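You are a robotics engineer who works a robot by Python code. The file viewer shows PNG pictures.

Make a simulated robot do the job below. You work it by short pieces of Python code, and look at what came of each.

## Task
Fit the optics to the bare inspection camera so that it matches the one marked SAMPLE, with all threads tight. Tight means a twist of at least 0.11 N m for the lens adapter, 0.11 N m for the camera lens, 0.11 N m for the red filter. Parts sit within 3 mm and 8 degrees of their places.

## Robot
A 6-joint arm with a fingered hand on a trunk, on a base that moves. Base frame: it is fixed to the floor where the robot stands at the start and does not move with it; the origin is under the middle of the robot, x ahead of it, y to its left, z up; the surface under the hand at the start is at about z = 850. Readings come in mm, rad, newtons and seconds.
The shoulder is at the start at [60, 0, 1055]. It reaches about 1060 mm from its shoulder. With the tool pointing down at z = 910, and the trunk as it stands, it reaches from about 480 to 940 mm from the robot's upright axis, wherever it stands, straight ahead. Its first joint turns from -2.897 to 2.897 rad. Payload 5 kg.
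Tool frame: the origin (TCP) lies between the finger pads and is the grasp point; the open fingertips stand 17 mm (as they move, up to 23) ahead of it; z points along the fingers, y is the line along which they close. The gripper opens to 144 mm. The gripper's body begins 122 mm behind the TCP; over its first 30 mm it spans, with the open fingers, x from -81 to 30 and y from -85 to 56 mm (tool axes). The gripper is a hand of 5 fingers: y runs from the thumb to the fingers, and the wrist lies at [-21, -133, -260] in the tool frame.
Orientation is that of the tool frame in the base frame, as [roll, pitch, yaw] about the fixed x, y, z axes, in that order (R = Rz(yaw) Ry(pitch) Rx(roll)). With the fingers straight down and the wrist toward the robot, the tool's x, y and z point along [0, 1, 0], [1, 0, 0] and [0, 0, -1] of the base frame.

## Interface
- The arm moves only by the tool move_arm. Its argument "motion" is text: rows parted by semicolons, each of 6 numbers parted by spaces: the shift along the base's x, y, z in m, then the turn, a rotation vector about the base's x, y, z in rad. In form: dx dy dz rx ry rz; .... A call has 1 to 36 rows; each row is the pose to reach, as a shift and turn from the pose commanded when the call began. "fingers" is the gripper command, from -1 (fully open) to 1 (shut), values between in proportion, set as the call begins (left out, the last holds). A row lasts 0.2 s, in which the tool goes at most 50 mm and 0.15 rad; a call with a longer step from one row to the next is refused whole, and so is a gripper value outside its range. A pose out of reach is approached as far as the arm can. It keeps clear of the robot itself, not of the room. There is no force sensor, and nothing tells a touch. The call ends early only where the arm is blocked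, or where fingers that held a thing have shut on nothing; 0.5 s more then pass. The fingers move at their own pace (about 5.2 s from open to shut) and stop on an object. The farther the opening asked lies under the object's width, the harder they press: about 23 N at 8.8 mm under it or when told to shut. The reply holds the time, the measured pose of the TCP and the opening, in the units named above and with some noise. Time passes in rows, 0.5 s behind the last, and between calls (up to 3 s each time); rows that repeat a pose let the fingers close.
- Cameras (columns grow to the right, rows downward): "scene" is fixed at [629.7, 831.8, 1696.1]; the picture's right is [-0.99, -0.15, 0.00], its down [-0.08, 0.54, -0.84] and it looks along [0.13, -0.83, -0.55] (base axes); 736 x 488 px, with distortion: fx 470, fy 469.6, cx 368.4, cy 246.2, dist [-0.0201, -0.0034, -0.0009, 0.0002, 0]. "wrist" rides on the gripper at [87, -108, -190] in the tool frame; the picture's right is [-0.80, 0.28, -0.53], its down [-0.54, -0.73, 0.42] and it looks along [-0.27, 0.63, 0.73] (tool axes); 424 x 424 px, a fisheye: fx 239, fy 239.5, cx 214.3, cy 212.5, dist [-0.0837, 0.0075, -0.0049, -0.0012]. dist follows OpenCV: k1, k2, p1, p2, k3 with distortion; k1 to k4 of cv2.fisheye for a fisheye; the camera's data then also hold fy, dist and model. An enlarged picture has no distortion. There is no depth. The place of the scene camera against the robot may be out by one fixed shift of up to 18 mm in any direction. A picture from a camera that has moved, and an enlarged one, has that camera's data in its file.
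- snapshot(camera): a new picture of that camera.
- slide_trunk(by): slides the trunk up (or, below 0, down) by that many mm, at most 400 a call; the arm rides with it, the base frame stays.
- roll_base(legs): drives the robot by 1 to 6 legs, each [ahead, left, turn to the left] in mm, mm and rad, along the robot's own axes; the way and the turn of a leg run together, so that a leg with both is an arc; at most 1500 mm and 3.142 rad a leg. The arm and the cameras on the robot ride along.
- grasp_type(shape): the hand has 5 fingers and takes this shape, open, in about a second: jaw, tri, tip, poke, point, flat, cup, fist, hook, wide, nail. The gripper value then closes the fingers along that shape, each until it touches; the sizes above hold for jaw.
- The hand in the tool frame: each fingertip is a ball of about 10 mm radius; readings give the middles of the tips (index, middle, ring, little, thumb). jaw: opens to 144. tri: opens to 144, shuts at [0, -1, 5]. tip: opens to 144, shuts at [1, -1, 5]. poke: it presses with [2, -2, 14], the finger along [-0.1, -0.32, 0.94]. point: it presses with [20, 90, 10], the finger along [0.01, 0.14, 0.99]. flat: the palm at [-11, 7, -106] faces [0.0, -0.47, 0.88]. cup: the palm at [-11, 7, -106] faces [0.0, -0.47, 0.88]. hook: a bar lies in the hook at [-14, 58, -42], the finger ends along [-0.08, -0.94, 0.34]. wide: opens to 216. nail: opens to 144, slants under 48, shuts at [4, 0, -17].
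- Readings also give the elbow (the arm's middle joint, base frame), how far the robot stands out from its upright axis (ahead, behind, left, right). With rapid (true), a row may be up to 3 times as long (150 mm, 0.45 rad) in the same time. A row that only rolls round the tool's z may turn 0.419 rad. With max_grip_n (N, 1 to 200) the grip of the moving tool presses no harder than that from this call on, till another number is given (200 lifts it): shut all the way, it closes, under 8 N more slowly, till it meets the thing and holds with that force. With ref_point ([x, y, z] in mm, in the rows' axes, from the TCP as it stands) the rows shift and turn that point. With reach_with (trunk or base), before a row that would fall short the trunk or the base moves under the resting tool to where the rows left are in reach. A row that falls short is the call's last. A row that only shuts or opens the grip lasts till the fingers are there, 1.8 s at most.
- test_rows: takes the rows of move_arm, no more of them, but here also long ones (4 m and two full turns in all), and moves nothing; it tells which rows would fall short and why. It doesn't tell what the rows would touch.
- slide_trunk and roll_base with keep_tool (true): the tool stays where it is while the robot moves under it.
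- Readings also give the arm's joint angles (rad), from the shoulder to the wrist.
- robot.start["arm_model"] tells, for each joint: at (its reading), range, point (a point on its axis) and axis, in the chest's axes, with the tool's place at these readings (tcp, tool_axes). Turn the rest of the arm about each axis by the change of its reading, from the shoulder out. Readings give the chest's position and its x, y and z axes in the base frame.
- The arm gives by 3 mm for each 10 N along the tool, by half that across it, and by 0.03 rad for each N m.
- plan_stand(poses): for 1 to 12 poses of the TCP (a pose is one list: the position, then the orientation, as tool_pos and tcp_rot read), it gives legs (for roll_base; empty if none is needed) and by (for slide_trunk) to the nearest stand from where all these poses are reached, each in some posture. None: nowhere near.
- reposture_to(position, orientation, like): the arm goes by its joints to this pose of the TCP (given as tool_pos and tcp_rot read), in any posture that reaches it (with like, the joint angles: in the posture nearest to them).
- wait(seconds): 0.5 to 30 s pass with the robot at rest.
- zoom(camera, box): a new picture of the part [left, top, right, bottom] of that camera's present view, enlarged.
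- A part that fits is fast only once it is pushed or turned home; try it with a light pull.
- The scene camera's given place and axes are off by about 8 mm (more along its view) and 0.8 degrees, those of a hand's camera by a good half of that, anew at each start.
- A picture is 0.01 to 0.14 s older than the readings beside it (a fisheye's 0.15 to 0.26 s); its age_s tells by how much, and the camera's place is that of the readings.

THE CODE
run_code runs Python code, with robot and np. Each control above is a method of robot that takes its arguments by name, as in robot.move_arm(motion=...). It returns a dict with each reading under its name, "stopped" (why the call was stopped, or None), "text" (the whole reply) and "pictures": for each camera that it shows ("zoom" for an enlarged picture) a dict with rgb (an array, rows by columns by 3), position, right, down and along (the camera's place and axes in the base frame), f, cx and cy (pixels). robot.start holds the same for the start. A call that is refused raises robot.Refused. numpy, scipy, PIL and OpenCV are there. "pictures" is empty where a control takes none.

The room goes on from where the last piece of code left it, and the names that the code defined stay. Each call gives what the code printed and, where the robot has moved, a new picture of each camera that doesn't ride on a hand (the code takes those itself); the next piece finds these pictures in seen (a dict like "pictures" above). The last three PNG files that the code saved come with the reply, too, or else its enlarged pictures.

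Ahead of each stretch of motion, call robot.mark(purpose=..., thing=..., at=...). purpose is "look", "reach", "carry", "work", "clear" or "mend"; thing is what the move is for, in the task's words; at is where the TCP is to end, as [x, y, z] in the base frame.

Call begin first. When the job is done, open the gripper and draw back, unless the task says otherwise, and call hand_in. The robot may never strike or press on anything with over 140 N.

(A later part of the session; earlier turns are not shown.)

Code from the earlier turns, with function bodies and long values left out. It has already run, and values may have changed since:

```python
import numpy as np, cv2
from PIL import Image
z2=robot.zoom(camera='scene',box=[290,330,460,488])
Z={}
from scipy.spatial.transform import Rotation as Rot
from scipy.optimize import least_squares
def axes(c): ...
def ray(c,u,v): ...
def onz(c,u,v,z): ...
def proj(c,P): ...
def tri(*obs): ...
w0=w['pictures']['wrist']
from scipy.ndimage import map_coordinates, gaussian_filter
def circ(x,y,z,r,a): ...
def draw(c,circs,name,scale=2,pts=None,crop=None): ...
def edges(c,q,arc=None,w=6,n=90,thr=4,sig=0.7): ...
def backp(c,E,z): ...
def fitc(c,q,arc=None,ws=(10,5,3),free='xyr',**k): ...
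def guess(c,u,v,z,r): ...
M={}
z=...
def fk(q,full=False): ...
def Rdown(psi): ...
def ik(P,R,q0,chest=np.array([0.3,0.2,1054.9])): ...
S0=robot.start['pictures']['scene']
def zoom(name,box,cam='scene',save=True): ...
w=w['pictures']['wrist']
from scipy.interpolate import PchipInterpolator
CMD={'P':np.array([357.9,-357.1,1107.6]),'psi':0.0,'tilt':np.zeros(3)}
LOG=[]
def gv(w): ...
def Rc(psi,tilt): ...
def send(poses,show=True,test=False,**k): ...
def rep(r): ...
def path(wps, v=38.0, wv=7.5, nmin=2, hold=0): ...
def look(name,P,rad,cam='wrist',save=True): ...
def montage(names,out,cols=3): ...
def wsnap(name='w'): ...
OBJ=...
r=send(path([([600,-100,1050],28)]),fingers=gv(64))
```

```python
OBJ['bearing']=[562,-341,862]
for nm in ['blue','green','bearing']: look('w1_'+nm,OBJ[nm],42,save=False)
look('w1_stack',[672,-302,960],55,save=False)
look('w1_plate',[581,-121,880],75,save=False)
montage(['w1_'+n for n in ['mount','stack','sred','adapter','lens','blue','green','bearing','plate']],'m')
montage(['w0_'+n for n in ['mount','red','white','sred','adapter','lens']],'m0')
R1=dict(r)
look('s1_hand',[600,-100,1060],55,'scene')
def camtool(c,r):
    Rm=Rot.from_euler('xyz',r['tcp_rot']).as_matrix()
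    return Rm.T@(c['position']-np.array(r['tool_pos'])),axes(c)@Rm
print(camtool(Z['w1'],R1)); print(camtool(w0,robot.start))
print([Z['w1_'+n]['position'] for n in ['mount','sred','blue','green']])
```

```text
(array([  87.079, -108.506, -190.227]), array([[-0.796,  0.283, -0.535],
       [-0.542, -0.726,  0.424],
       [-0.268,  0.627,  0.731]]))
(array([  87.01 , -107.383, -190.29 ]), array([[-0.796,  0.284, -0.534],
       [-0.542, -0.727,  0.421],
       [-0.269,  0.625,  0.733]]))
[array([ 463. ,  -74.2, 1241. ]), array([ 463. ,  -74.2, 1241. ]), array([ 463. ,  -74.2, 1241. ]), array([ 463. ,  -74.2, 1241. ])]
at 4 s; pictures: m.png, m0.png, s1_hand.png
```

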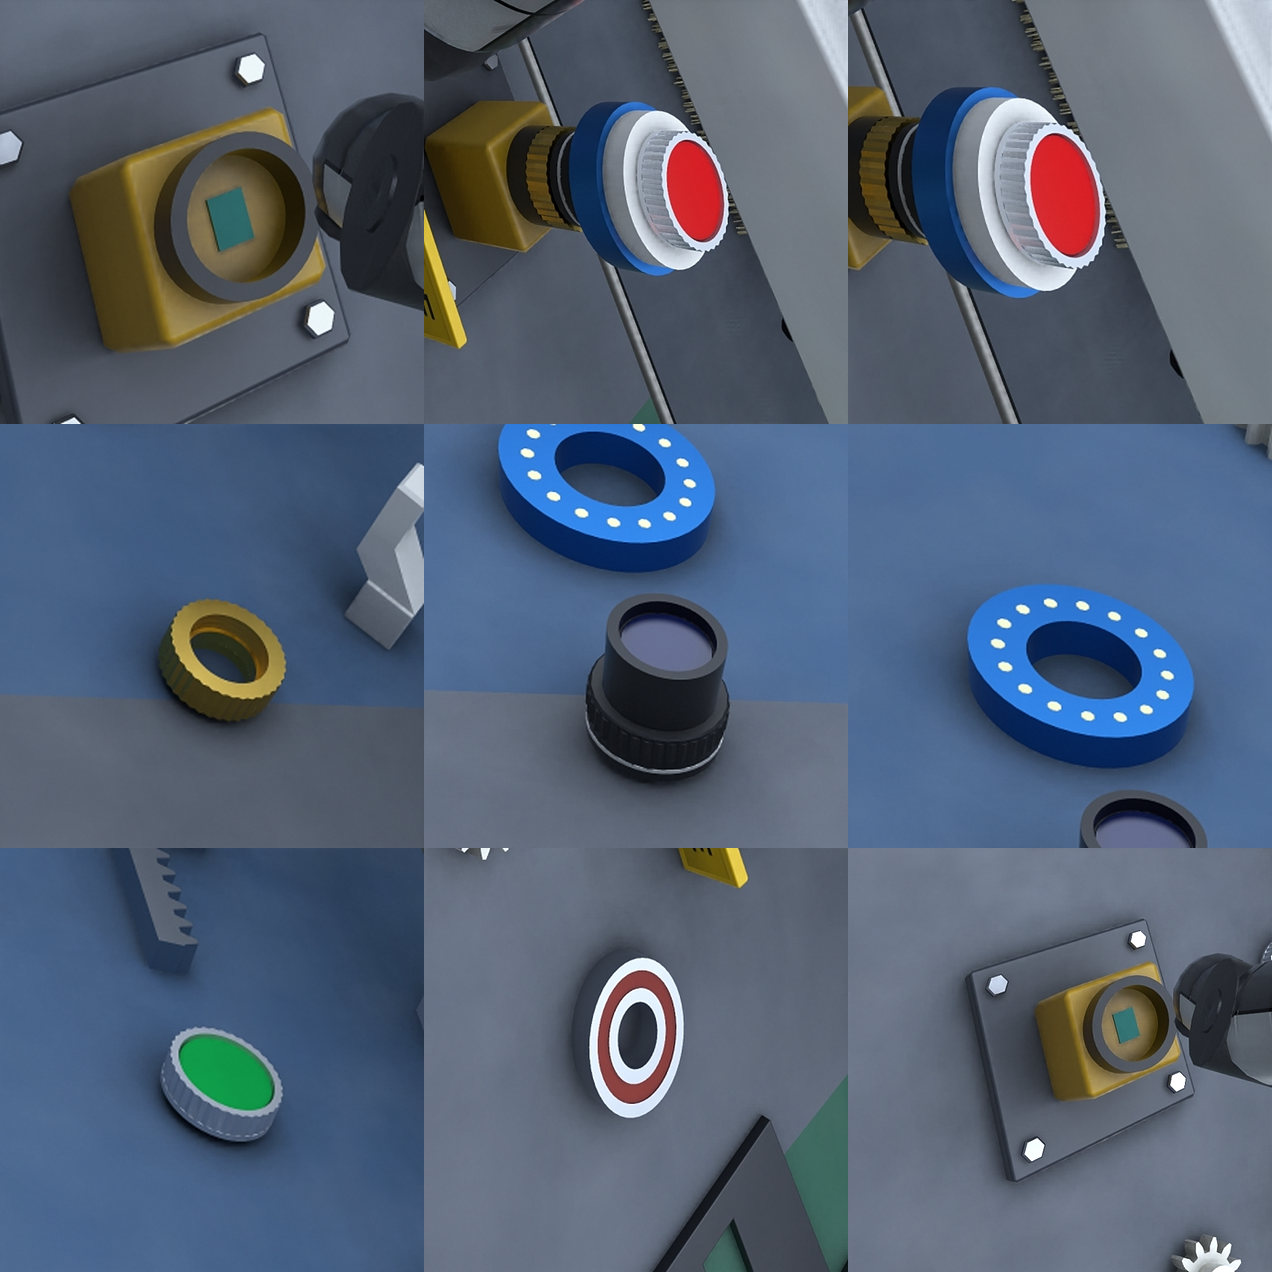

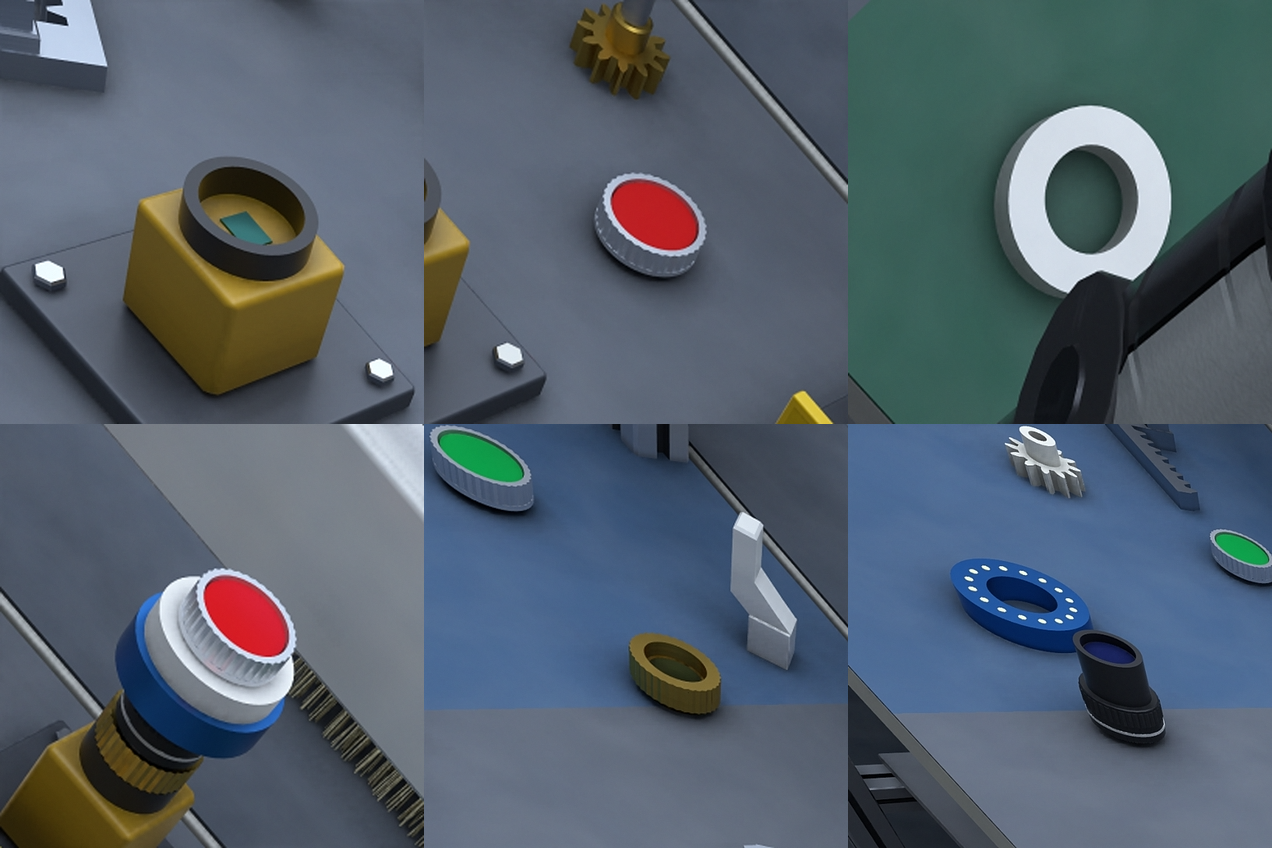

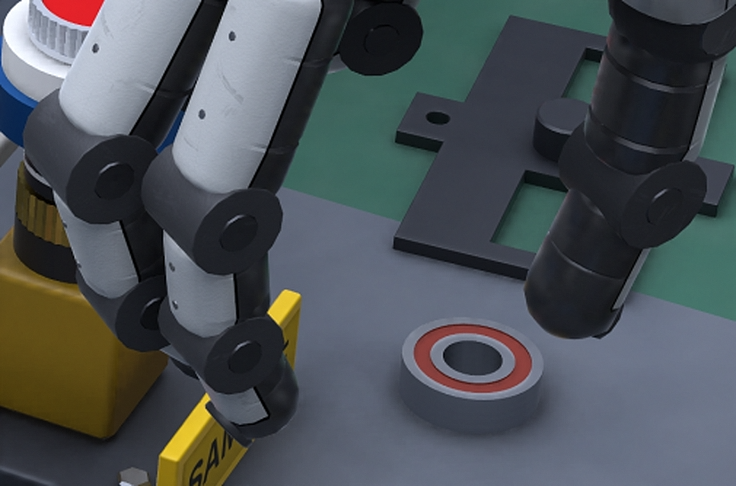

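```python
zoom('green',[300,398,360,438],save=False); zoom('bearing',[421,250,481,290],save=False)
OBS=[]  # (picture name, kind, object, edge points)
def addobs(pic,obj,u,v,z,r,arc=None,ws=(5,3,2)):
    c=Z[pic]; q,e=fitc(c,guess(c,u,v,z,r),arc=arc,ws=ws); E=edges(c,q,arc,1.5)
    P=backp(c,E,q[2]); d=np.hypot(P[:,0]-q[0],P[:,1]-q[1])-q[3]; E=E[abs(d)<0.35]
    OBS.append((pic,obj,E)); print(pic,obj,q,round(e,2),len(E)); return draw(c,[q],None,1)
ims=[]
for a in [('bare','mount',369,159,925,14.5),('adapter','adapter',359,231,871,12.5),('lens','lens',392,67,905,11.2),('lens','blue',272,347,870,14.1),('white','white',363,222,861,14.1),('red','red',371,235,870,15.5),('sample2','sred',378,94,997,15.5),
 ('green','green',*proj(Z['green'],[804.2,237.8,870])[0],870,15.5),
 ('w0_mount','mount',250,204,925,14.5),('w0_red','red',654-424,214,870,15.5),('w0_white','white',1091-848,199,861,14.1),('w0_sred','sred',246,616-424,997,15.5),('w0_adapter','adapter',675-424,661-424,871,12.5),('w0_lens','lens',1107-848,649-424,905,11.2),('w0_lens','blue',1020-848,594-424,870,14.1),
 ('w1_mount','mount',246,215,925,14.5),('w1_sred','sred',1066-848,195,997,15.5),('w1_adapter','adapter',228,649-424,871,12.5),('w1_lens','lens',667-424,636-424,905,11.2),('w1_blue','blue',1083-848,659-424,870,14.1),('w1_green','green',226,1071-848,870,15.5)]:
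    ims.append(addobs(*a))
CAL={'w':np.zeros(6),'s':np.zeros(6)}
def isw(c): return c['rgb'].shape[1]==424
def cor(c,cal=None):
    cal=cal or CAL; e=cal['w'] if isw(c) else cal['s']; A=axes(c); U,_,Vt=np.linalg.svd(A); A=U@Vt
    d=dict(c); d['position']=np.array(c['position'])+A.T@e[:3]; B=Rot.from_rotvec(e[3:]/1000).as_matrix().T@A
    d['right'],d['down'],d['along']=B; return d
CIR={k:M[k][1].copy() for k in M}; CIR['green']=np.array([804,238,870,15.5])
def ba(extra=None):
    names=sorted(set(o[1] for o in OBS))
    def un(x): return {'w':x[:6],'s':x[6:12]},{n:x[12+4*i:16+4*i] for i,n in enumerate(names)}
    def one(c,q,E):
        P=backp(c,E,q[2]); return np.hypot(P[:,0]-q[0],P[:,1]-q[1])-q[3]
    def res(x):
        cal,C=un(x); out=[x[:3]/4,x[3:6]/6,x[6:9]/12,x[9:12]/12]
        for pic,obj,E in OBS: out.append(one(cor(Z[pic],cal),C[obj],E)/0.12/np.sqrt(len(E)/2))
        if extra: out.append(extra(cal,C))
        return np.concatenate(out)
    s=least_squares(res,np.r_[CAL['w'],CAL['s'],np.concatenate([CIR[n] for n in names])])
    cal,C=un(s.x); CAL.update(cal); CIR.update(C); sd=np.sqrt(np.diag(np.linalg.inv(s.jac.T@s.jac))); cs,Cs=un(sd)
    print('cost',s.cost,'\nw',cal['w'],cs['w'],'\ns',cal['s'],cs['s'])
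    for n in names: print(n,C[n],Cs[n])
    print([(pic,obj,round(float(np.sqrt(np.mean(one(cor(Z[pic]),C[obj],E)**2))),2)) for pic,obj,E in OBS])
ba()
```

```text
bare mount [ 578.598 -118.886  925.      14.465] 0.1 90
adapter adapter [766.62  116.583 871.     12.517] 0.04 89
lens lens [606.317 150.069 905.     11.182] 0.07 88
lens blue [636.756 233.907 870.     14.129] 0.05 90
white white [ 375.812 -428.514  861.      14.133] 0.1 89
red red [ 691.405 -166.612  870.      15.566] 0.08 90
sample2 sred [ 670.444 -296.763  997.      15.511] 0.09 90
green green [804.233 237.729 870.     15.587] 0.05 89
w0_mount mount [ 584.813 -122.273  925.      14.674] 0.05 89
w0_red red [ 696.941 -170.06   870.      15.707] 0.06 90
w0_white white [ 381.621 -437.232  861.      14.412] 0.03 90
w0_sred sred [ 677.592 -304.722  997.      15.668] 0.07 90
w0_adapter adapter [771.169 117.54  871.     12.665] 0.07 90
w0_lens lens [608.888 148.998 905.     12.736] 0.26 47
w0_lens blue [638.376 232.885 870.     14.319] 0.11 85
w1_mount mount [ 579.167 -127.383  925.      14.7  ] 0.02 90
w1_sred sred [ 672.893 -308.269  997.      15.662] 0.05 90
w1_adapter adapter [766.672 112.876 871.     12.652] 0.05 90
w1_lens lens [605.056 145.113 905.     11.395] 0.04 88
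w1_blue blue [634.191 228.432 870.     14.35 ] 0.04 90
w1_green green [804.103 236.247 870.     15.773] 0.06 90
cost 123.76584539817605 
w [-3.568 -2.374 -2.118 -5.399  0.202 -1.884] [3.217 2.757 3.475 2.284 1.828 2.979] 
s [  7.129  -4.146  17.082   1.256   1.129 -13.098] [4.065 3.98  4.453 1.455 3.521 2.472]
adapter [755.083 109.686 879.82   12.294] [4.072 3.241 4.255 0.08 ]
blue [626.672 222.937 878.266  13.935] [3.389 2.677 4.25  0.088]
green [791.261 229.347 878.598  15.299] [4.193 3.336 4.227 0.099]
lens [597.523 140.767 913.564  11.489] [3.276 2.601 4.2   0.078]
mount [ 572.249 -123.548  935.111   14.236] [3.488 3.052 4.219 0.087]
red [ 682.777 -169.998  879.733   15.296] [4.078 3.513 4.337 0.097]
sred [ 664.534 -300.686 1003.571   15.292] [4.218 3.912 4.113 0.088]
white [ 374.29  -428.364  876.089   13.938] [3.53  3.686 4.489 0.089]
[('bare', 'mount', 0.12), ('adapter', 'adapter', 0.07), ('lens', 'lens', 0.49), ('lens', 'blue', 0.09), ('white', 'white', 0.11), ('red', 'red', 0.13), ('sample2', 'sred', 0.09), ('green', 'green', 0.09), ('w0_mount', 'mount', 0.22), ('w0_red', 'red', 0.14), ('w0_white', 'white', 0.09), ('w0_sred', 'sred', 0.12), ('w0_adapter', 'adapter', 0.12), ('w0_lens', 'lens', 0.92), ('w0_lens', 'blue', 0.21), ('w1_mount', 'mount', 0.19), ('w1_sred', 'sred', 0.09), ('w1_adapter', 'adapter', 0.1), ('w1_lens', 'lens', 0.56), ('w1_blue', 'blue', 0.24), ('w1_green', 'green', 0.12)]
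at 4 s; pictures: 054_zoom.png, 055_zoom.png
```

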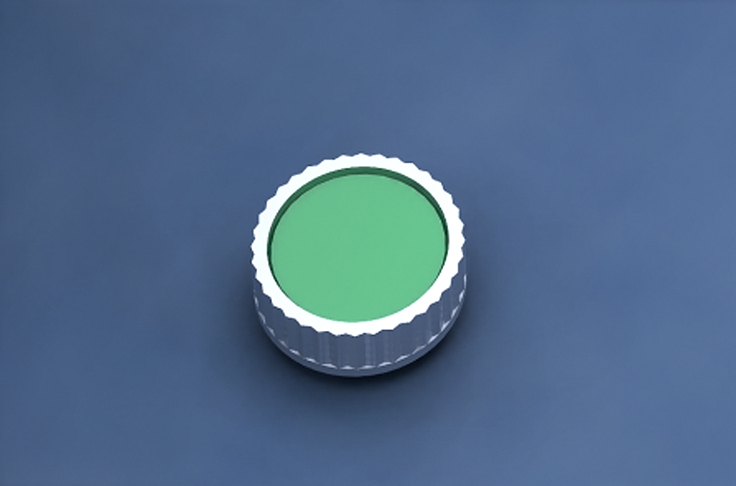

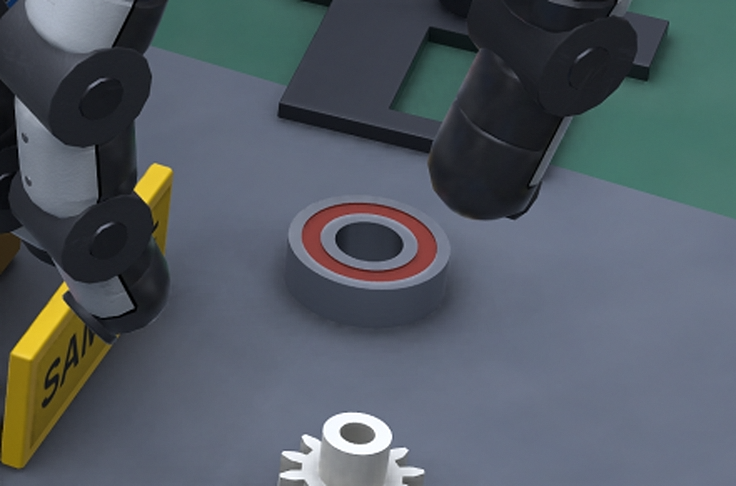

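```python
OBS[:]=[o for o in OBS if not (o[0]=='w0_lens' and o[1]=='lens')]
def tipsW(r):
    Rm=Rot.from_euler('xyz',r['tcp_rot']).as_matrix(); return np.array(r['fingertips'])[[0,1,4]]@Rm.T+r['tool_pos']
T=tipsW(R1)
look('w1_f',(T[0]+T[1])/2,32,save=False); look('w1_t',T[2],28,save=False)
def bright(im,g=0.55): return (255*(im/255.)**g).astype(np.uint8)
def drawballs(c,T,scale=2,rad=10):
    im=cv2.resize(bright(c['rgb']),None,fx=scale,fy=scale,interpolation=cv2.INTER_CUBIC).copy()
    for P in T:
        d=P-c['position']; d/=np.linalg.norm(d); a=np.cross(d,[0,0,1]);a/=np.linalg.norm(a);b=np.cross(d,a); t=np.linspace(0,2*np.pi,48,endpoint=False)
        for u,v in (proj(c,P+rad*(np.outer(np.cos(t),a)+np.outer(np.sin(t),b)))+.5)*scale-.5: cv2.circle(im,(int(u*16),int(v*16)),18,(0,255,0),-1,cv2.LINE_AA,4)
    return im
montage([drawballs(Z['w1_f'],T),drawballs(Z['w1_t'],T)],'m')
montage([drawballs(Z['s1_hand'],T)],'m0')
ba()
```

```text
cost 17.352477735596324 
w [ 3.536 -0.602  3.317 -3.443 -0.701 -0.881] [3.263 2.774 3.506 2.273 1.82  2.96 ] 
s [ -2.393  -9.74   10.009  -2.481   0.114 -13.423] [4.137 4.032 4.499 1.506 3.494 2.467]
adapter [766.241 107.727 874.746  12.459] [4.166 3.268 4.276 0.081]
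blue [635.992 222.238 873.4    14.122] [3.467 2.699 4.27  0.089]
green [802.798 228.956 873.871  15.497] [4.29  3.361 4.246 0.1  ]
lens [606.672 139.105 909.587  11.171] [3.353 2.624 4.212 0.083]
mount [ 581.175 -128.82   930.082   14.415] [3.563 3.094 4.239 0.088]
red [ 693.304 -175.641  873.809   15.492] [4.167 3.559 4.365 0.098]
sred [ 674.984 -308.379  998.908   15.485] [4.308 3.974 4.132 0.09 ]
white [ 380.88  -437.838  869.129   14.107] [3.584 3.765 4.526 0.09 ]
[('bare', 'mount', 0.11), ('adapter', 'adapter', 0.06), ('lens', 'lens', 0.09), ('lens', 'blue', 0.07), ('white', 'white', 0.09), ('red', 'red', 0.09), ('sample2', 'sred', 0.09), ('green', 'green', 0.07), ('w0_mount', 'mount', 0.15), ('w0_red', 'red', 0.11), ('w0_white', 'white', 0.07), ('w0_sred', 'sred', 0.1), ('w0_adapter', 'adapter', 0.13), ('w0_lens', 'blue', 0.14), ('w1_mount', 'mount', 0.17), ('w1_sred', 'sred', 0.09), ('w1_adapter', 'adapter', 0.11), ('w1_lens', 'lens', 0.06), ('w1_blue', 'blue', 0.11), ('w1_green', 'green', 0.1)]
at 4 s; pictures: m.png, m0.png
```

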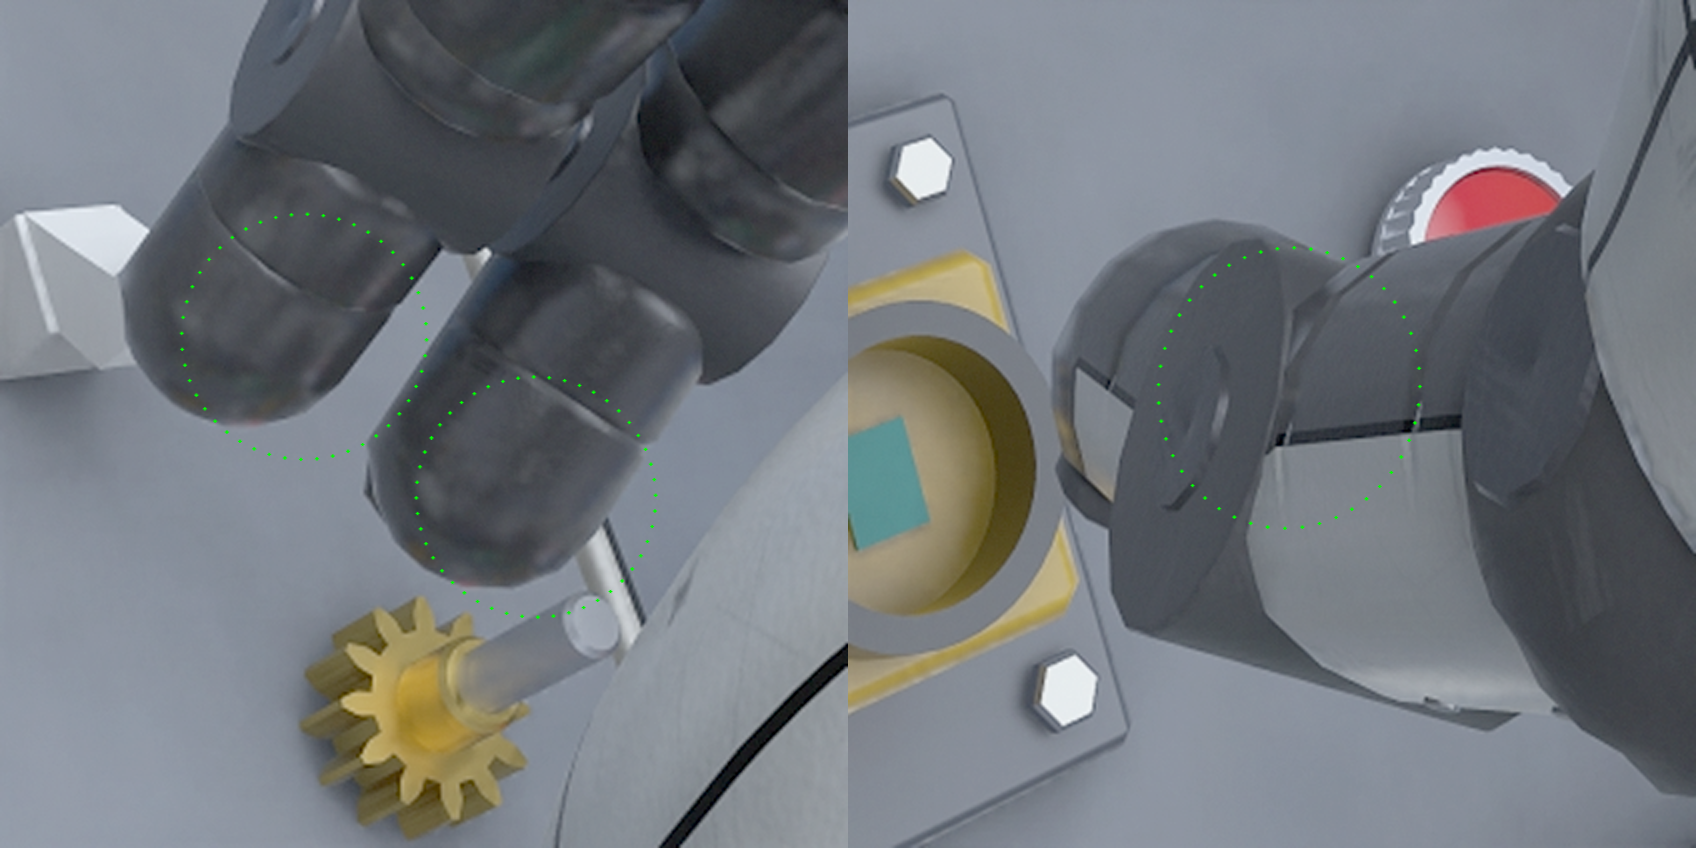

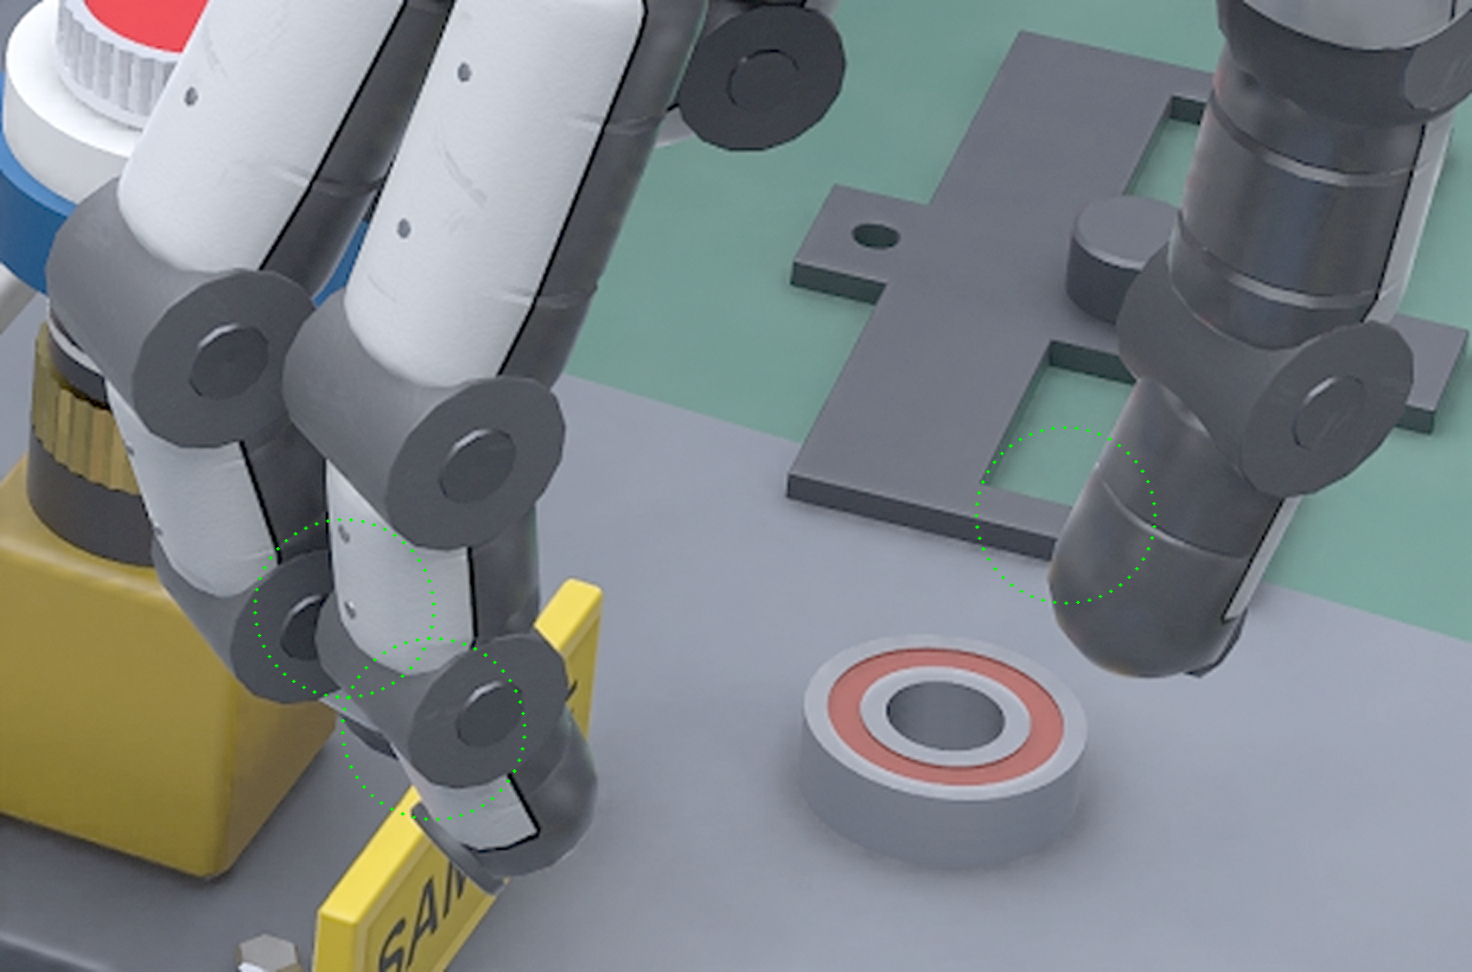

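```python
TIP=[('w1_f',T[0],246,301),('w1_f',T[1],491,468),('w1_t',T[2],357,376),('s1_hand',T[2],1150,579),('s1_hand',T[0],507,785)]
def tipres(cal,C):
    out=[]
    for pic,P,u,v in TIP:
        c=cor(Z[pic],cal); out.append((proj(c,P)[0]-(np.array([u,v])+.5)/2+.5)*((P-c['position'])@c['along'])/c['f']/0.8)
    out.append([(C['red'][2]-C['green'][2])/0.1])
    return np.concatenate(out)
ba(tipres); print(tipres(CAL,CIR)*0.8)
```

```text
cost 22.73126116794146 
w [ 4.871  2.664  9.204 -3.004 -0.4    0.049] [0.392 0.464 0.558 0.719 0.626 0.53 ] 
s [ -9.218  -6.445   7.792  -2.169   1.146 -12.911] [1.387 1.431 0.994 1.223 1.159 1.056]
adapter [772.606 106.319 866.919  12.566] [0.589 0.49  0.727 0.05 ]
blue [641.401 221.893 865.498  14.244] [0.496 0.413 0.727 0.051]
green [809.589 228.574 866.068  15.631] [0.622 0.51  0.731 0.062]
lens [611.753 138.062 901.912  11.268] [0.461 0.396 0.705 0.061]
mount [ 585.768 -132.139  922.567   14.534] [0.47  0.458 0.691 0.051]
red [ 698.718 -179.307  866.01    15.617] [0.576 0.544 0.734 0.062]
sred [ 680.083 -313.191  992.003   15.608] [0.562 0.597 0.699 0.051]
white [ 383.571 -443.117  861.472   14.209] [0.533 0.601 0.882 0.062]
[('bare', 'mount', 0.11), ('adapter', 'adapter', 0.06), ('lens', 'lens', 0.09), ('lens', 'blue', 0.08), ('white', 'white', 0.11), ('red', 'red', 0.1), ('sample2', 'sred', 0.1), ('green', 'green', 0.1), ('w0_mount', 'mount', 0.14), ('w0_red', 'red', 0.12), ('w0_white', 'white', 0.09), ('w0_sred', 'sred', 0.1), ('w0_adapter', 'adapter', 0.12), ('w0_lens', 'blue', 0.13), ('w1_mount', 'mount', 0.15), ('w1_sred', 'sred', 0.09), ('w1_adapter', 'adapter', 0.11), ('w1_lens', 'lens', 0.06), ('w1_blue', 'blue', 0.09), ('w1_green', 'green', 0.12)]
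[-0.32  -0.165 -0.611 -0.214  0.706  0.947 -0.793 -0.193 -0.033  0.111 -0.462]
at 4 s; pictures: none, as the robot has not moved
```

```python
def C_(n): return cor(Z[n])
def prof(pic,xy,r,zs,arc=(-55,55),thr=3,top=10):
    c=C_(pic); a0=np.arctan2(c['position'][1]-xy[1],c['position'][0]-xy[0]); a=a0+np.radians(np.linspace(*arc,60)); im=gaussian_filter(bright(c['rgb']).astype(float),(0.6,0.6,0)); V=[]
    for z_ in zs:
        p=proj(c,circ(xy[0],xy[1],z_,r,a)); V.append(np.stack([map_coordinates(im[...,k],[p[:,1],p[:,0]],order=1) for k in range(3)],1))
    V=np.array(V); g=np.linalg.norm((V[4:]-V[:-4]).mean(1),axis=1)
    from scipy.signal import find_peaks
    pk=find_peaks(g,height=thr,distance=4)[0]; pk=sorted(sorted(pk,key=lambda i:-g[i])[:top]); return [(round(float(zs[i+2]),1),int(g[i])) for i in pk]
for pic,n,r0 in [('lens','blue',27.8),('w1_blue','blue',27.8),('white','white',25),('w0_white','white',25),('adapter','adapter',18.2),('w1_adapter','adapter',18.2),('red','red',18.2),('lens','lens',14),('w1_lens','lens',14),('w1_mount','mount',18.4),('bare','mount',18.4)]:
    q,e=fitc(C_(pic),[*CIR[n][:3],r0],free='r',ws=(4,2)); print(pic,n,'R',round(q[3],2),'top',round(q[2],1),prof(pic,q,q[3],np.arange(q[2]+3,q[2]-(26 if n!='lens' else 35),-0.1)))
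print('lens',prof('w1_lens',CIR['lens'],17.5,np.arange(890,840,-0.1)))
print('sample r18',prof('sample2',CIR['sred'],18.2,np.arange(995,900,-0.1),top=16))
print('sample r25',prof('sample2',CIR['sred'],24.9,np.arange(985,950,-0.1)))
print('sample r28',prof('sample2',CIR['sred'],27.8,np.arange(975,940,-0.1)))
x,y=CIR['lens'][:2]; c=C_('w1_lens'); c['rgb']=bright(c['rgb'],0.45); c2=C_('lens'); c2['rgb']=bright(c2['rgb'],0.45)
montage([draw(c,[[x,y,901.9,14]],None,3,crop=(110,140,370,400)),draw(c2,[[x,y,901.9,14]],None,3,crop=(260,0,520,260))],'m')
```

```text
lens blue R 27.81 top 865.5 [(865.5, 75), (864.3, 8), (851.7, 29)]
w1_blue blue R 27.86 top 865.5 [(865.3, 62), (864.2, 10), (851.5, 26)]
white white R 24.92 top 861.5 [(861.5, 71), (860.5, 3), (851.5, 39), (850.6, 5), (849.6, 4)]
w0_white white R 24.81 top 861.5 [(861.7, 39), (851.7, 12)]
adapter adapter R 18.1 top 866.9 [(866.9, 99), (865.9, 8), (855.0, 30), (852.5, 12), (848.2, 3)]
w1_adapter adapter R 18.12 top 866.9 [(868.3, 3), (866.9, 59), (865.7, 6), (855.0, 22), (852.9, 13)]
red red R 18.1 top 866.0 [(868.4, 68), (866.0, 62), (857.4, 18), (856.6, 20), (855.7, 4), (854.7, 94), (853.8, 16), (852.2, 19), (847.6, 3)]
lens lens R 13.92 top 901.9 [(901.9, 51), (900.8, 3), (877.3, 17), (874.3, 11), (872.9, 21)]
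w1_lens lens R 13.94 top 901.9 [(901.8, 46), (877.2, 15), (871.9, 12), (869.7, 3)]
w1_mount mount R 18.45 top 922.6 [(922.2, 19), (910.4, 18)]
bare mount R 18.4 top 922.6 [(922.6, 45), (921.6, 3), (910.9, 67), (908.8, 8), (905.0, 5)]
lens [(882.7, 7), (879.7, 3), (877.7, 13), (876.5, 5), (875.5, 5), (863.1, 55), (860.8, 49), (859.4, 3), (857.0, 5), (854.4, 8)]
sample r18 [(993.9, 70), (992.1, 44), (982.9, 17), (980.9, 55), (980.0, 44), (975.9, 27), (965.8, 35), (963.7, 15), (949.6, 23), (942.0, 83), (940.2, 84), (935.8, 37), (934.6, 82), (922.6, 42), (910.6, 56), (908.3, 9)]
sample r25 [(984.5, 26), (980.4, 52), (971.8, 5), (970.5, 60), (969.6, 6), (969.0, 4), (968.1, 23), (954.2, 28), (951.2, 3), (950.7, 3)]
sample r28 [(972.6, 38), (971.6, 5), (971.0, 4), (970.2, 38), (956.2, 20), (949.6, 5), (948.6, 24), (946.8, 27), (942.4, 4), (941.4, 29)]
at 4 s; pictures: m.png
```

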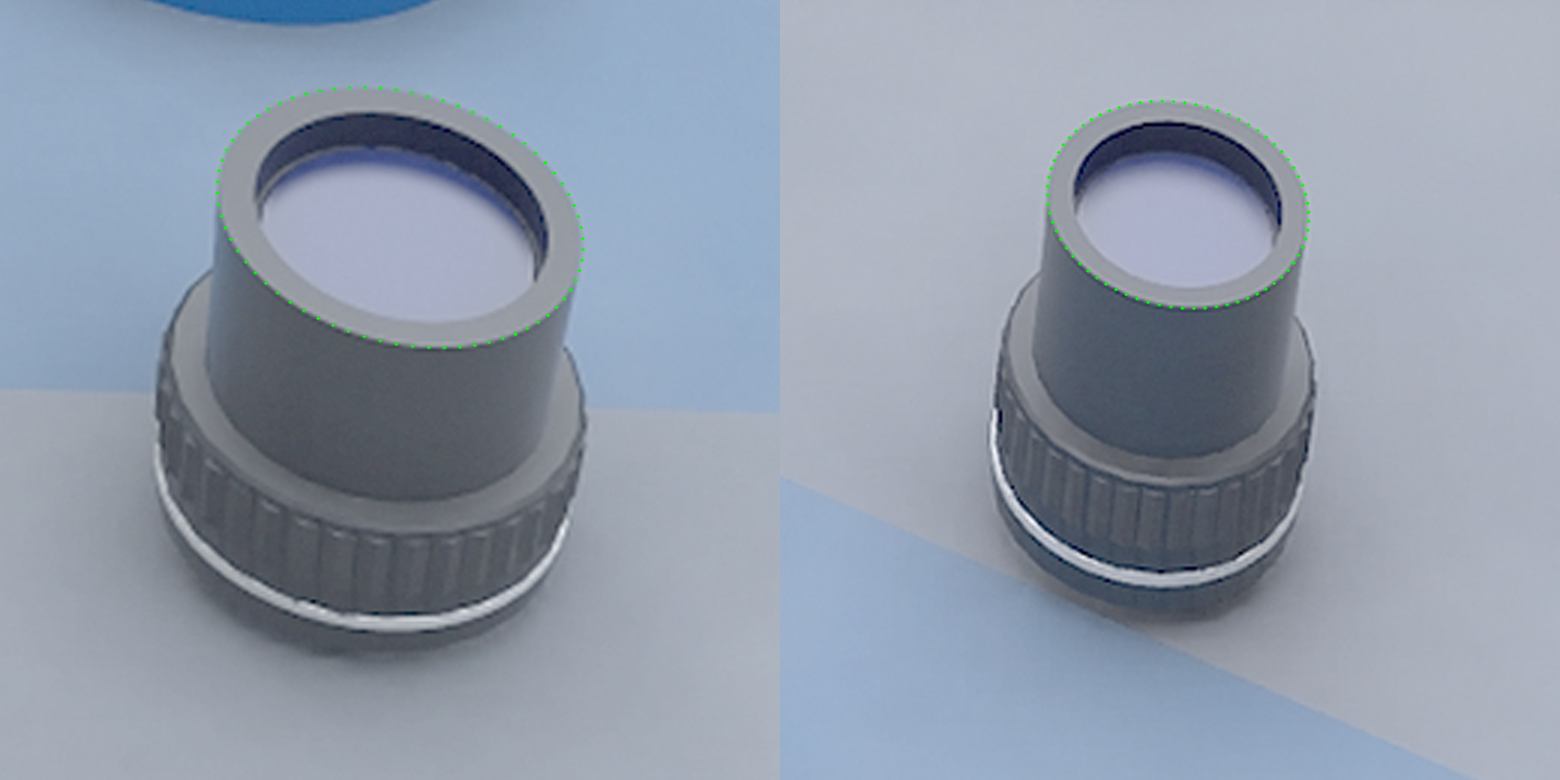

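```python
def tcp_for(P,psi,off,tilt=np.zeros(3)): return np.array(P,float)-Rc(psi,tilt)@np.array(off,float)
G=tcp_for([*CIR['adapter'][:2],869],70,[0,1.9,0])
robot.mark(purpose='reach',thing='lens adapter',at=G.tolist())
r=send(path([([745,75,965],62),([G[0],G[1],905],70)]),fingers=gv(54)); R2=dict(r)
wsnap('w2')
def lookc(name,P,rad,cam='wrist',save=False):
    c=cor(robot.snapshot(camera='wrist')['pictures']['wrist'] if cam=='wrist' else S0)
    u,v=proj(c,P)[0]; h=c['f']*rad/np.linalg.norm(np.array(P)-c['position'])
    hx=h if cam=='wrist' else h*736/486
    W,H=(424,424) if cam=='wrist' else (736,488)
    if not(0<u<W and 0<v<H): print(name,'out of view'); return None
    return zoom(name,[max(0,u-hx),max(0,v-h),min(W,u+hx),min(H,v+h)],cam,save)
ims=[]
for n in ['adapter','lens','blue','green','mount','red']:
    if lookc('w2_'+n,CIR[n][:3],34) is not None: ims.append(draw(C_('w2_'+n),[CIR[n]],None,1))
montage(ims,'m')
lookc('s2_hand',[G[0],G[1],895],55,'scene')
montage([drawballs(C_('s2_hand'),tipsW(R2))],'m0')
```

```text
t 7.1 stopped None cmd [771.956 104.534 905.   ] 70.0 meas [771.9, 104.1, 903.4] dP [-0.056 -0.434 -1.6  ] dR mrad [-5.771  6.351  1.488]
   width 53.7 tips [11.9, 35.9, 6.3] [-12.0, 36.3, 6.8] [-0.1, -38.3, 3.9] q [0.042, 0.824, 0.0, 1.089, 0.318, 1.319, -1.909] chest [1.5, 0.7, 1054.9]
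w2_mount out of view
w2_red out of view
at 7 s; pictures: scene, w.png, m.png, m0.png
```

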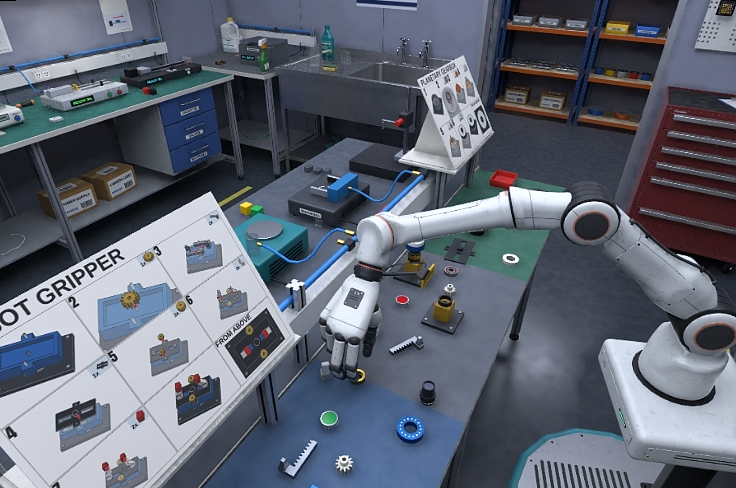

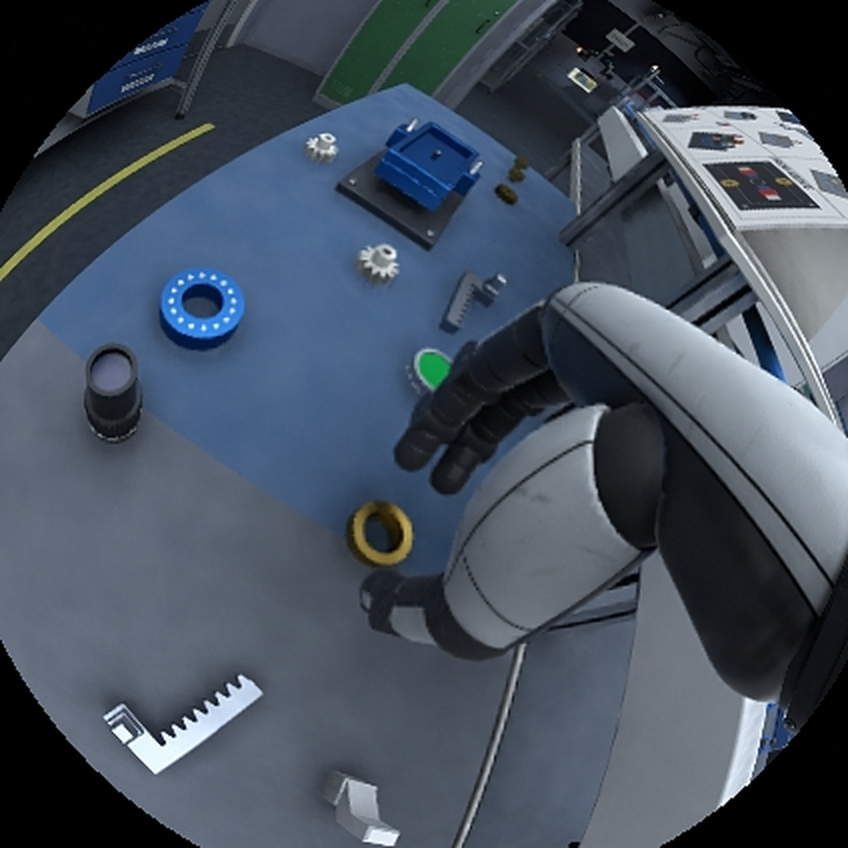

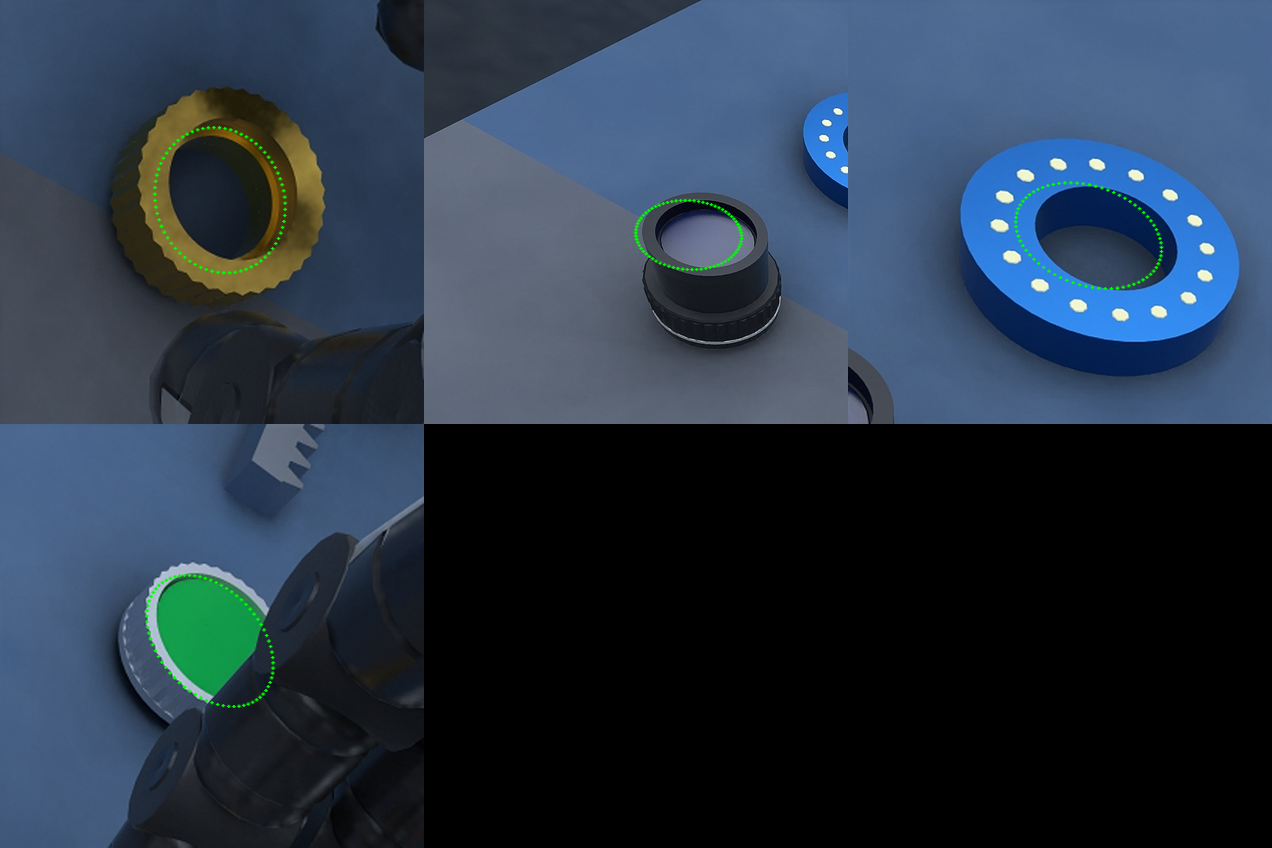

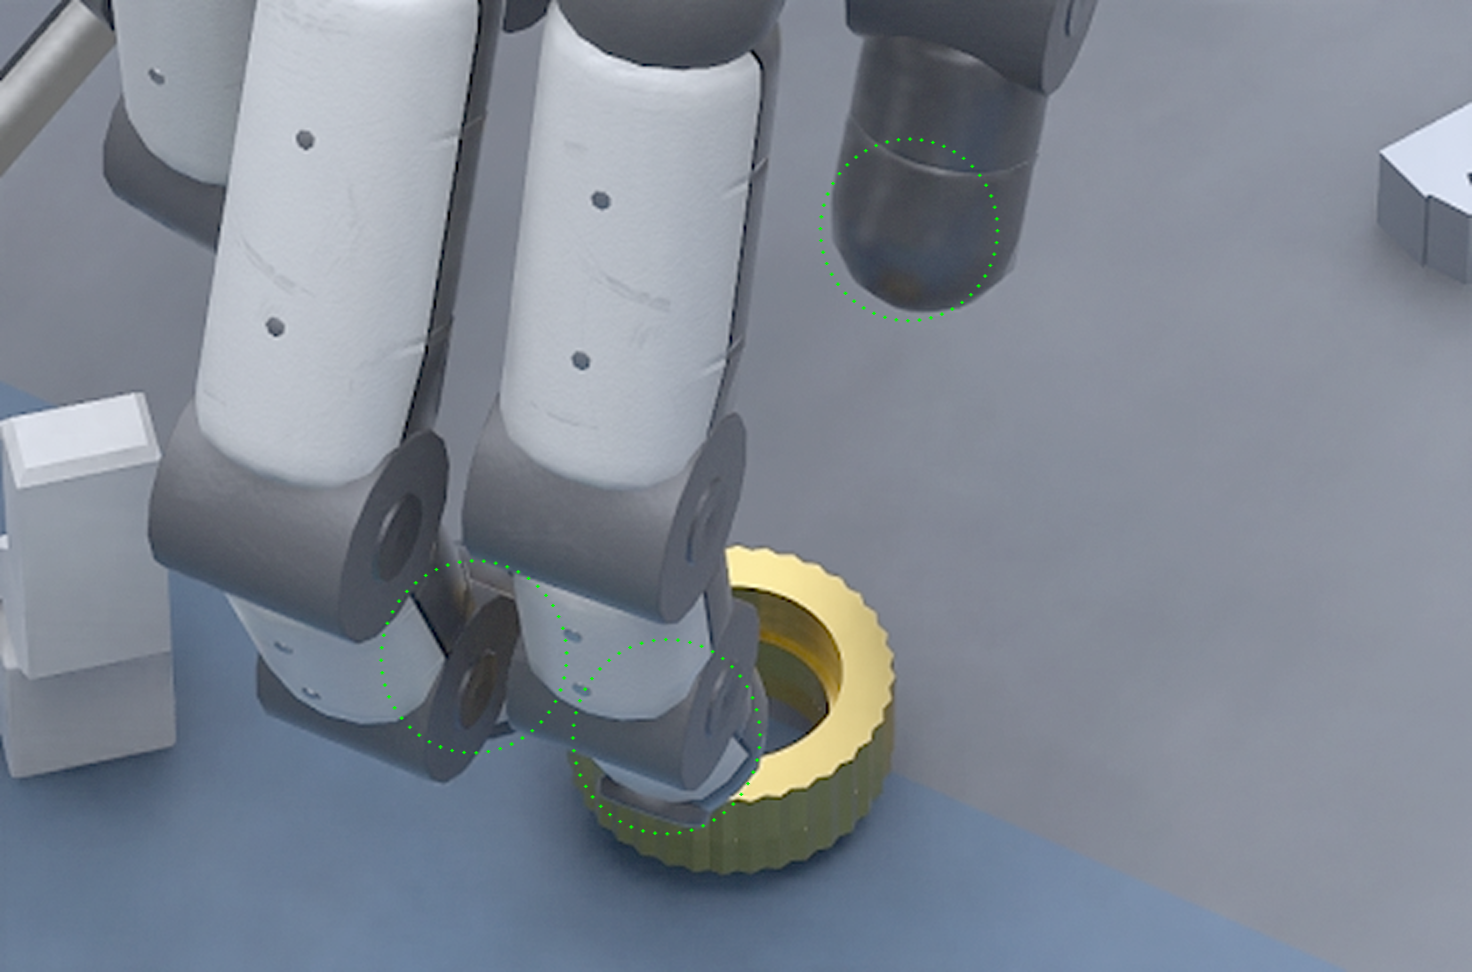

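```python
old={k:Z[k] for k in ['w2_adapter','w2_lens','w2_blue']}
ims=[]
for n in ['adapter','lens','blue']:
    lookc('w2_'+n,CIR[n][:3],34); ims.append(draw(C_('w2_'+n),[CIR[n]],None,1))
    print({k:v for k,v in old['w2_'+n].items() if k!='rgb'},'\n',{k:v for k,v in Z['w2_'+n].items() if k!='rgb'})
montage(ims,'m')
s=robot.snapshot(camera='wrist'); print({k:v for k,v in s.items() if k!='pictures'})
print(camtool(Z['w2_adapter'],R2))
```

```text
{'position': array([ 653.8,   32.3, 1096.3]), 'right': array([ 0.847, -0.003,  0.531]), 'down': array([ 0.261, -0.869, -0.42 ]), 'along': array([ 0.463,  0.495, -0.736]), 'f': 1453.9, 'cx': 372.8, 'cy': -146.7, 'age_s': 0.236} 
 {'position': array([ 653.8,   32.3, 1096.3]), 'right': array([ 0.847, -0.003,  0.531]), 'down': array([ 0.261, -0.869, -0.42 ]), 'along': array([ 0.463,  0.495, -0.736]), 'f': 1453.9, 'cx': 372.8, 'cy': -146.7, 'age_s': 0.236}
{'position': array([ 653.8,   32.3, 1096.3]), 'right': array([ 0.847, -0.003,  0.531]), 'down': array([ 0.261, -0.869, -0.42 ]), 'along': array([ 0.463,  0.495, -0.736]), 'f': 592.8, 'cx': 778.7, 'cy': 320.6, 'age_s': 0.236} 
 {'position': array([ 653.8,   32.3, 1096.3]), 'right': array([ 0.847, -0.003,  0.531]), 'down': array([ 0.261, -0.869, -0.42 ]), 'along': array([ 0.463,  0.495, -0.736]), 'f': 592.8, 'cx': 778.7, 'cy': 320.6, 'age_s': 0.236}
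{'position': array([ 653.8,   32.3, 1096.3]), 'right': array([ 0.847, -0.003,  0.531]), 'down': array([ 0.261, -0.869, -0.42 ]), 'along': array([ 0.463,  0.495, -0.736]), 'f': 1115.8, 'cx': 864.2, 'cy': 569.0, 'age_s': 0.236} 
 {'position': array([ 653.8,   32.3, 1096.3]), 'right': array([ 0.847, -0.003,  0.531]), 'down': array([ 0.261, -0.869, -0.42 ]), 'along': array([ 0.463,  0.495, -0.736]), 'f': 1115.8, 'cx': 864.2, 'cy': 569.0, 'age_s': 0.236}
{'stopped': None, 'text': 'taken', 'taken': ''}
(array([  87.35 , -109.194, -191.729]), array([[-0.795,  0.282, -0.537],
       [-0.543, -0.725,  0.423],
       [-0.27 ,  0.628,  0.73 ]]))
at 7 s; pictures: m.png
```

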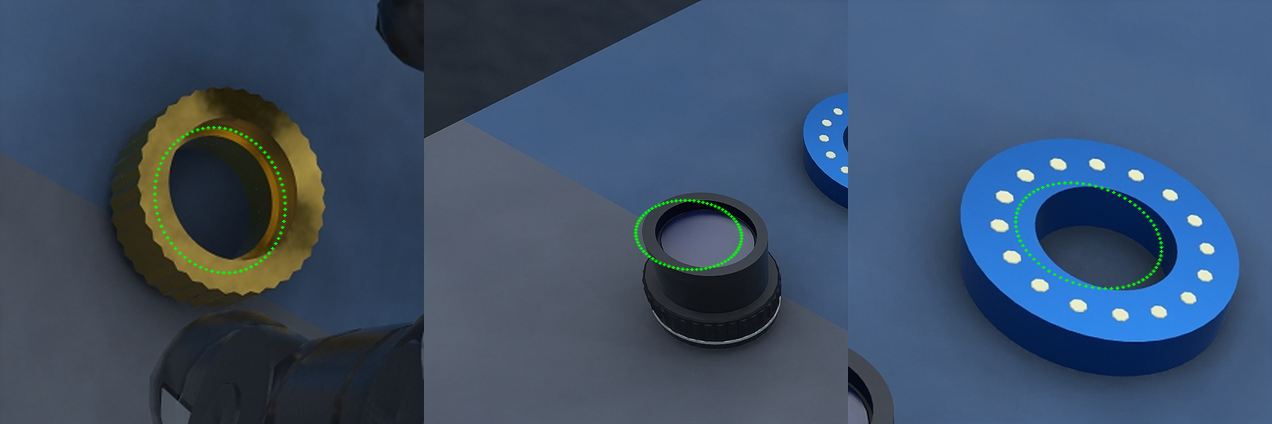

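```python
r=robot.wait(seconds=0.5); rep(r); R2b=dict(r)
ims=[]
for n in ['adapter','lens','blue']:
    lookc('w2_'+n,CIR[n][:3],34); ims.append(draw(C_('w2_'+n),[CIR[n]],None,1))
print({k:v for k,v in Z['w2_'+n].items() if k!='rgb'})
montage(ims,'m')
print(camtool(Z['w2_adapter'],R2b))
lookc('s2_hand',[G[0],G[1],895],55,'scene')
montage([drawballs(C_('s2_hand'),tipsW(R2b))],'m0')
print(r['text'])
```

```text
t 7.6 stopped None cmd [771.956 104.534 905.   ] 70.0 meas [772.1, 104.2, 903.3] dP [ 0.144 -0.334 -1.7  ] dR mrad [-4.572  3.791  0.479]
   width 53.7 tips [11.9, 35.9, 6.3] [-12.0, 36.3, 6.8] [-0.1, -38.3, 3.9] q [0.042, 0.822, 0.0, 1.093, 0.323, 1.316, -1.911] chest [1.6, 0.7, 1054.9]
{'position': array([ 653.9,   31.8, 1095.2]), 'right': array([ 0.848, -0.003,  0.531]), 'down': array([ 0.261, -0.869, -0.421]), 'along': array([ 0.462,  0.495, -0.736]), 'f': 1112.4, 'cx': 860.3, 'cy': 572.5, 'age_s': 0.244}
(array([  86.744, -109.49 , -191.118]), array([[-0.796,  0.284, -0.534],
       [-0.543, -0.725,  0.424],
       [-0.267,  0.627,  0.732]]))
time: 7.6
tool_pos: [772.1, 104.2, 903.3]
tcp_rot: [-3.136, -0.002, 2.793]
width: 53.7
shape: tri
fingertips: [[11.9, 35.9, 6.3], [-12.0, 36.3, 6.8], [-35.4, -8.1, -79.2], [-50.8, -10.6, -88.2], [-0.1, -38.3, 3.9]]
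joint angles: [0.042, 0.822, 0.0, 1.093, 0.323, 1.316, -1.911]
elbow: [343.5, -14.0, 1266.3]
trunk travel left (down, up): [-464.0, 126.0]
robot x, y, heading: [3.7, 0.9, -0.0]
stands out: [866.0, 319.0, 319.0, 319.0]
chest position: [1.6, 0.7, 1054.9]
chest axes: [[1.0, 0.0, -0.0018], [0.0, 1.0, -0.0005], [0.0018, 0.0005, 1.0]]
at 8 s; pictures: scene, m.png, m0.png
```

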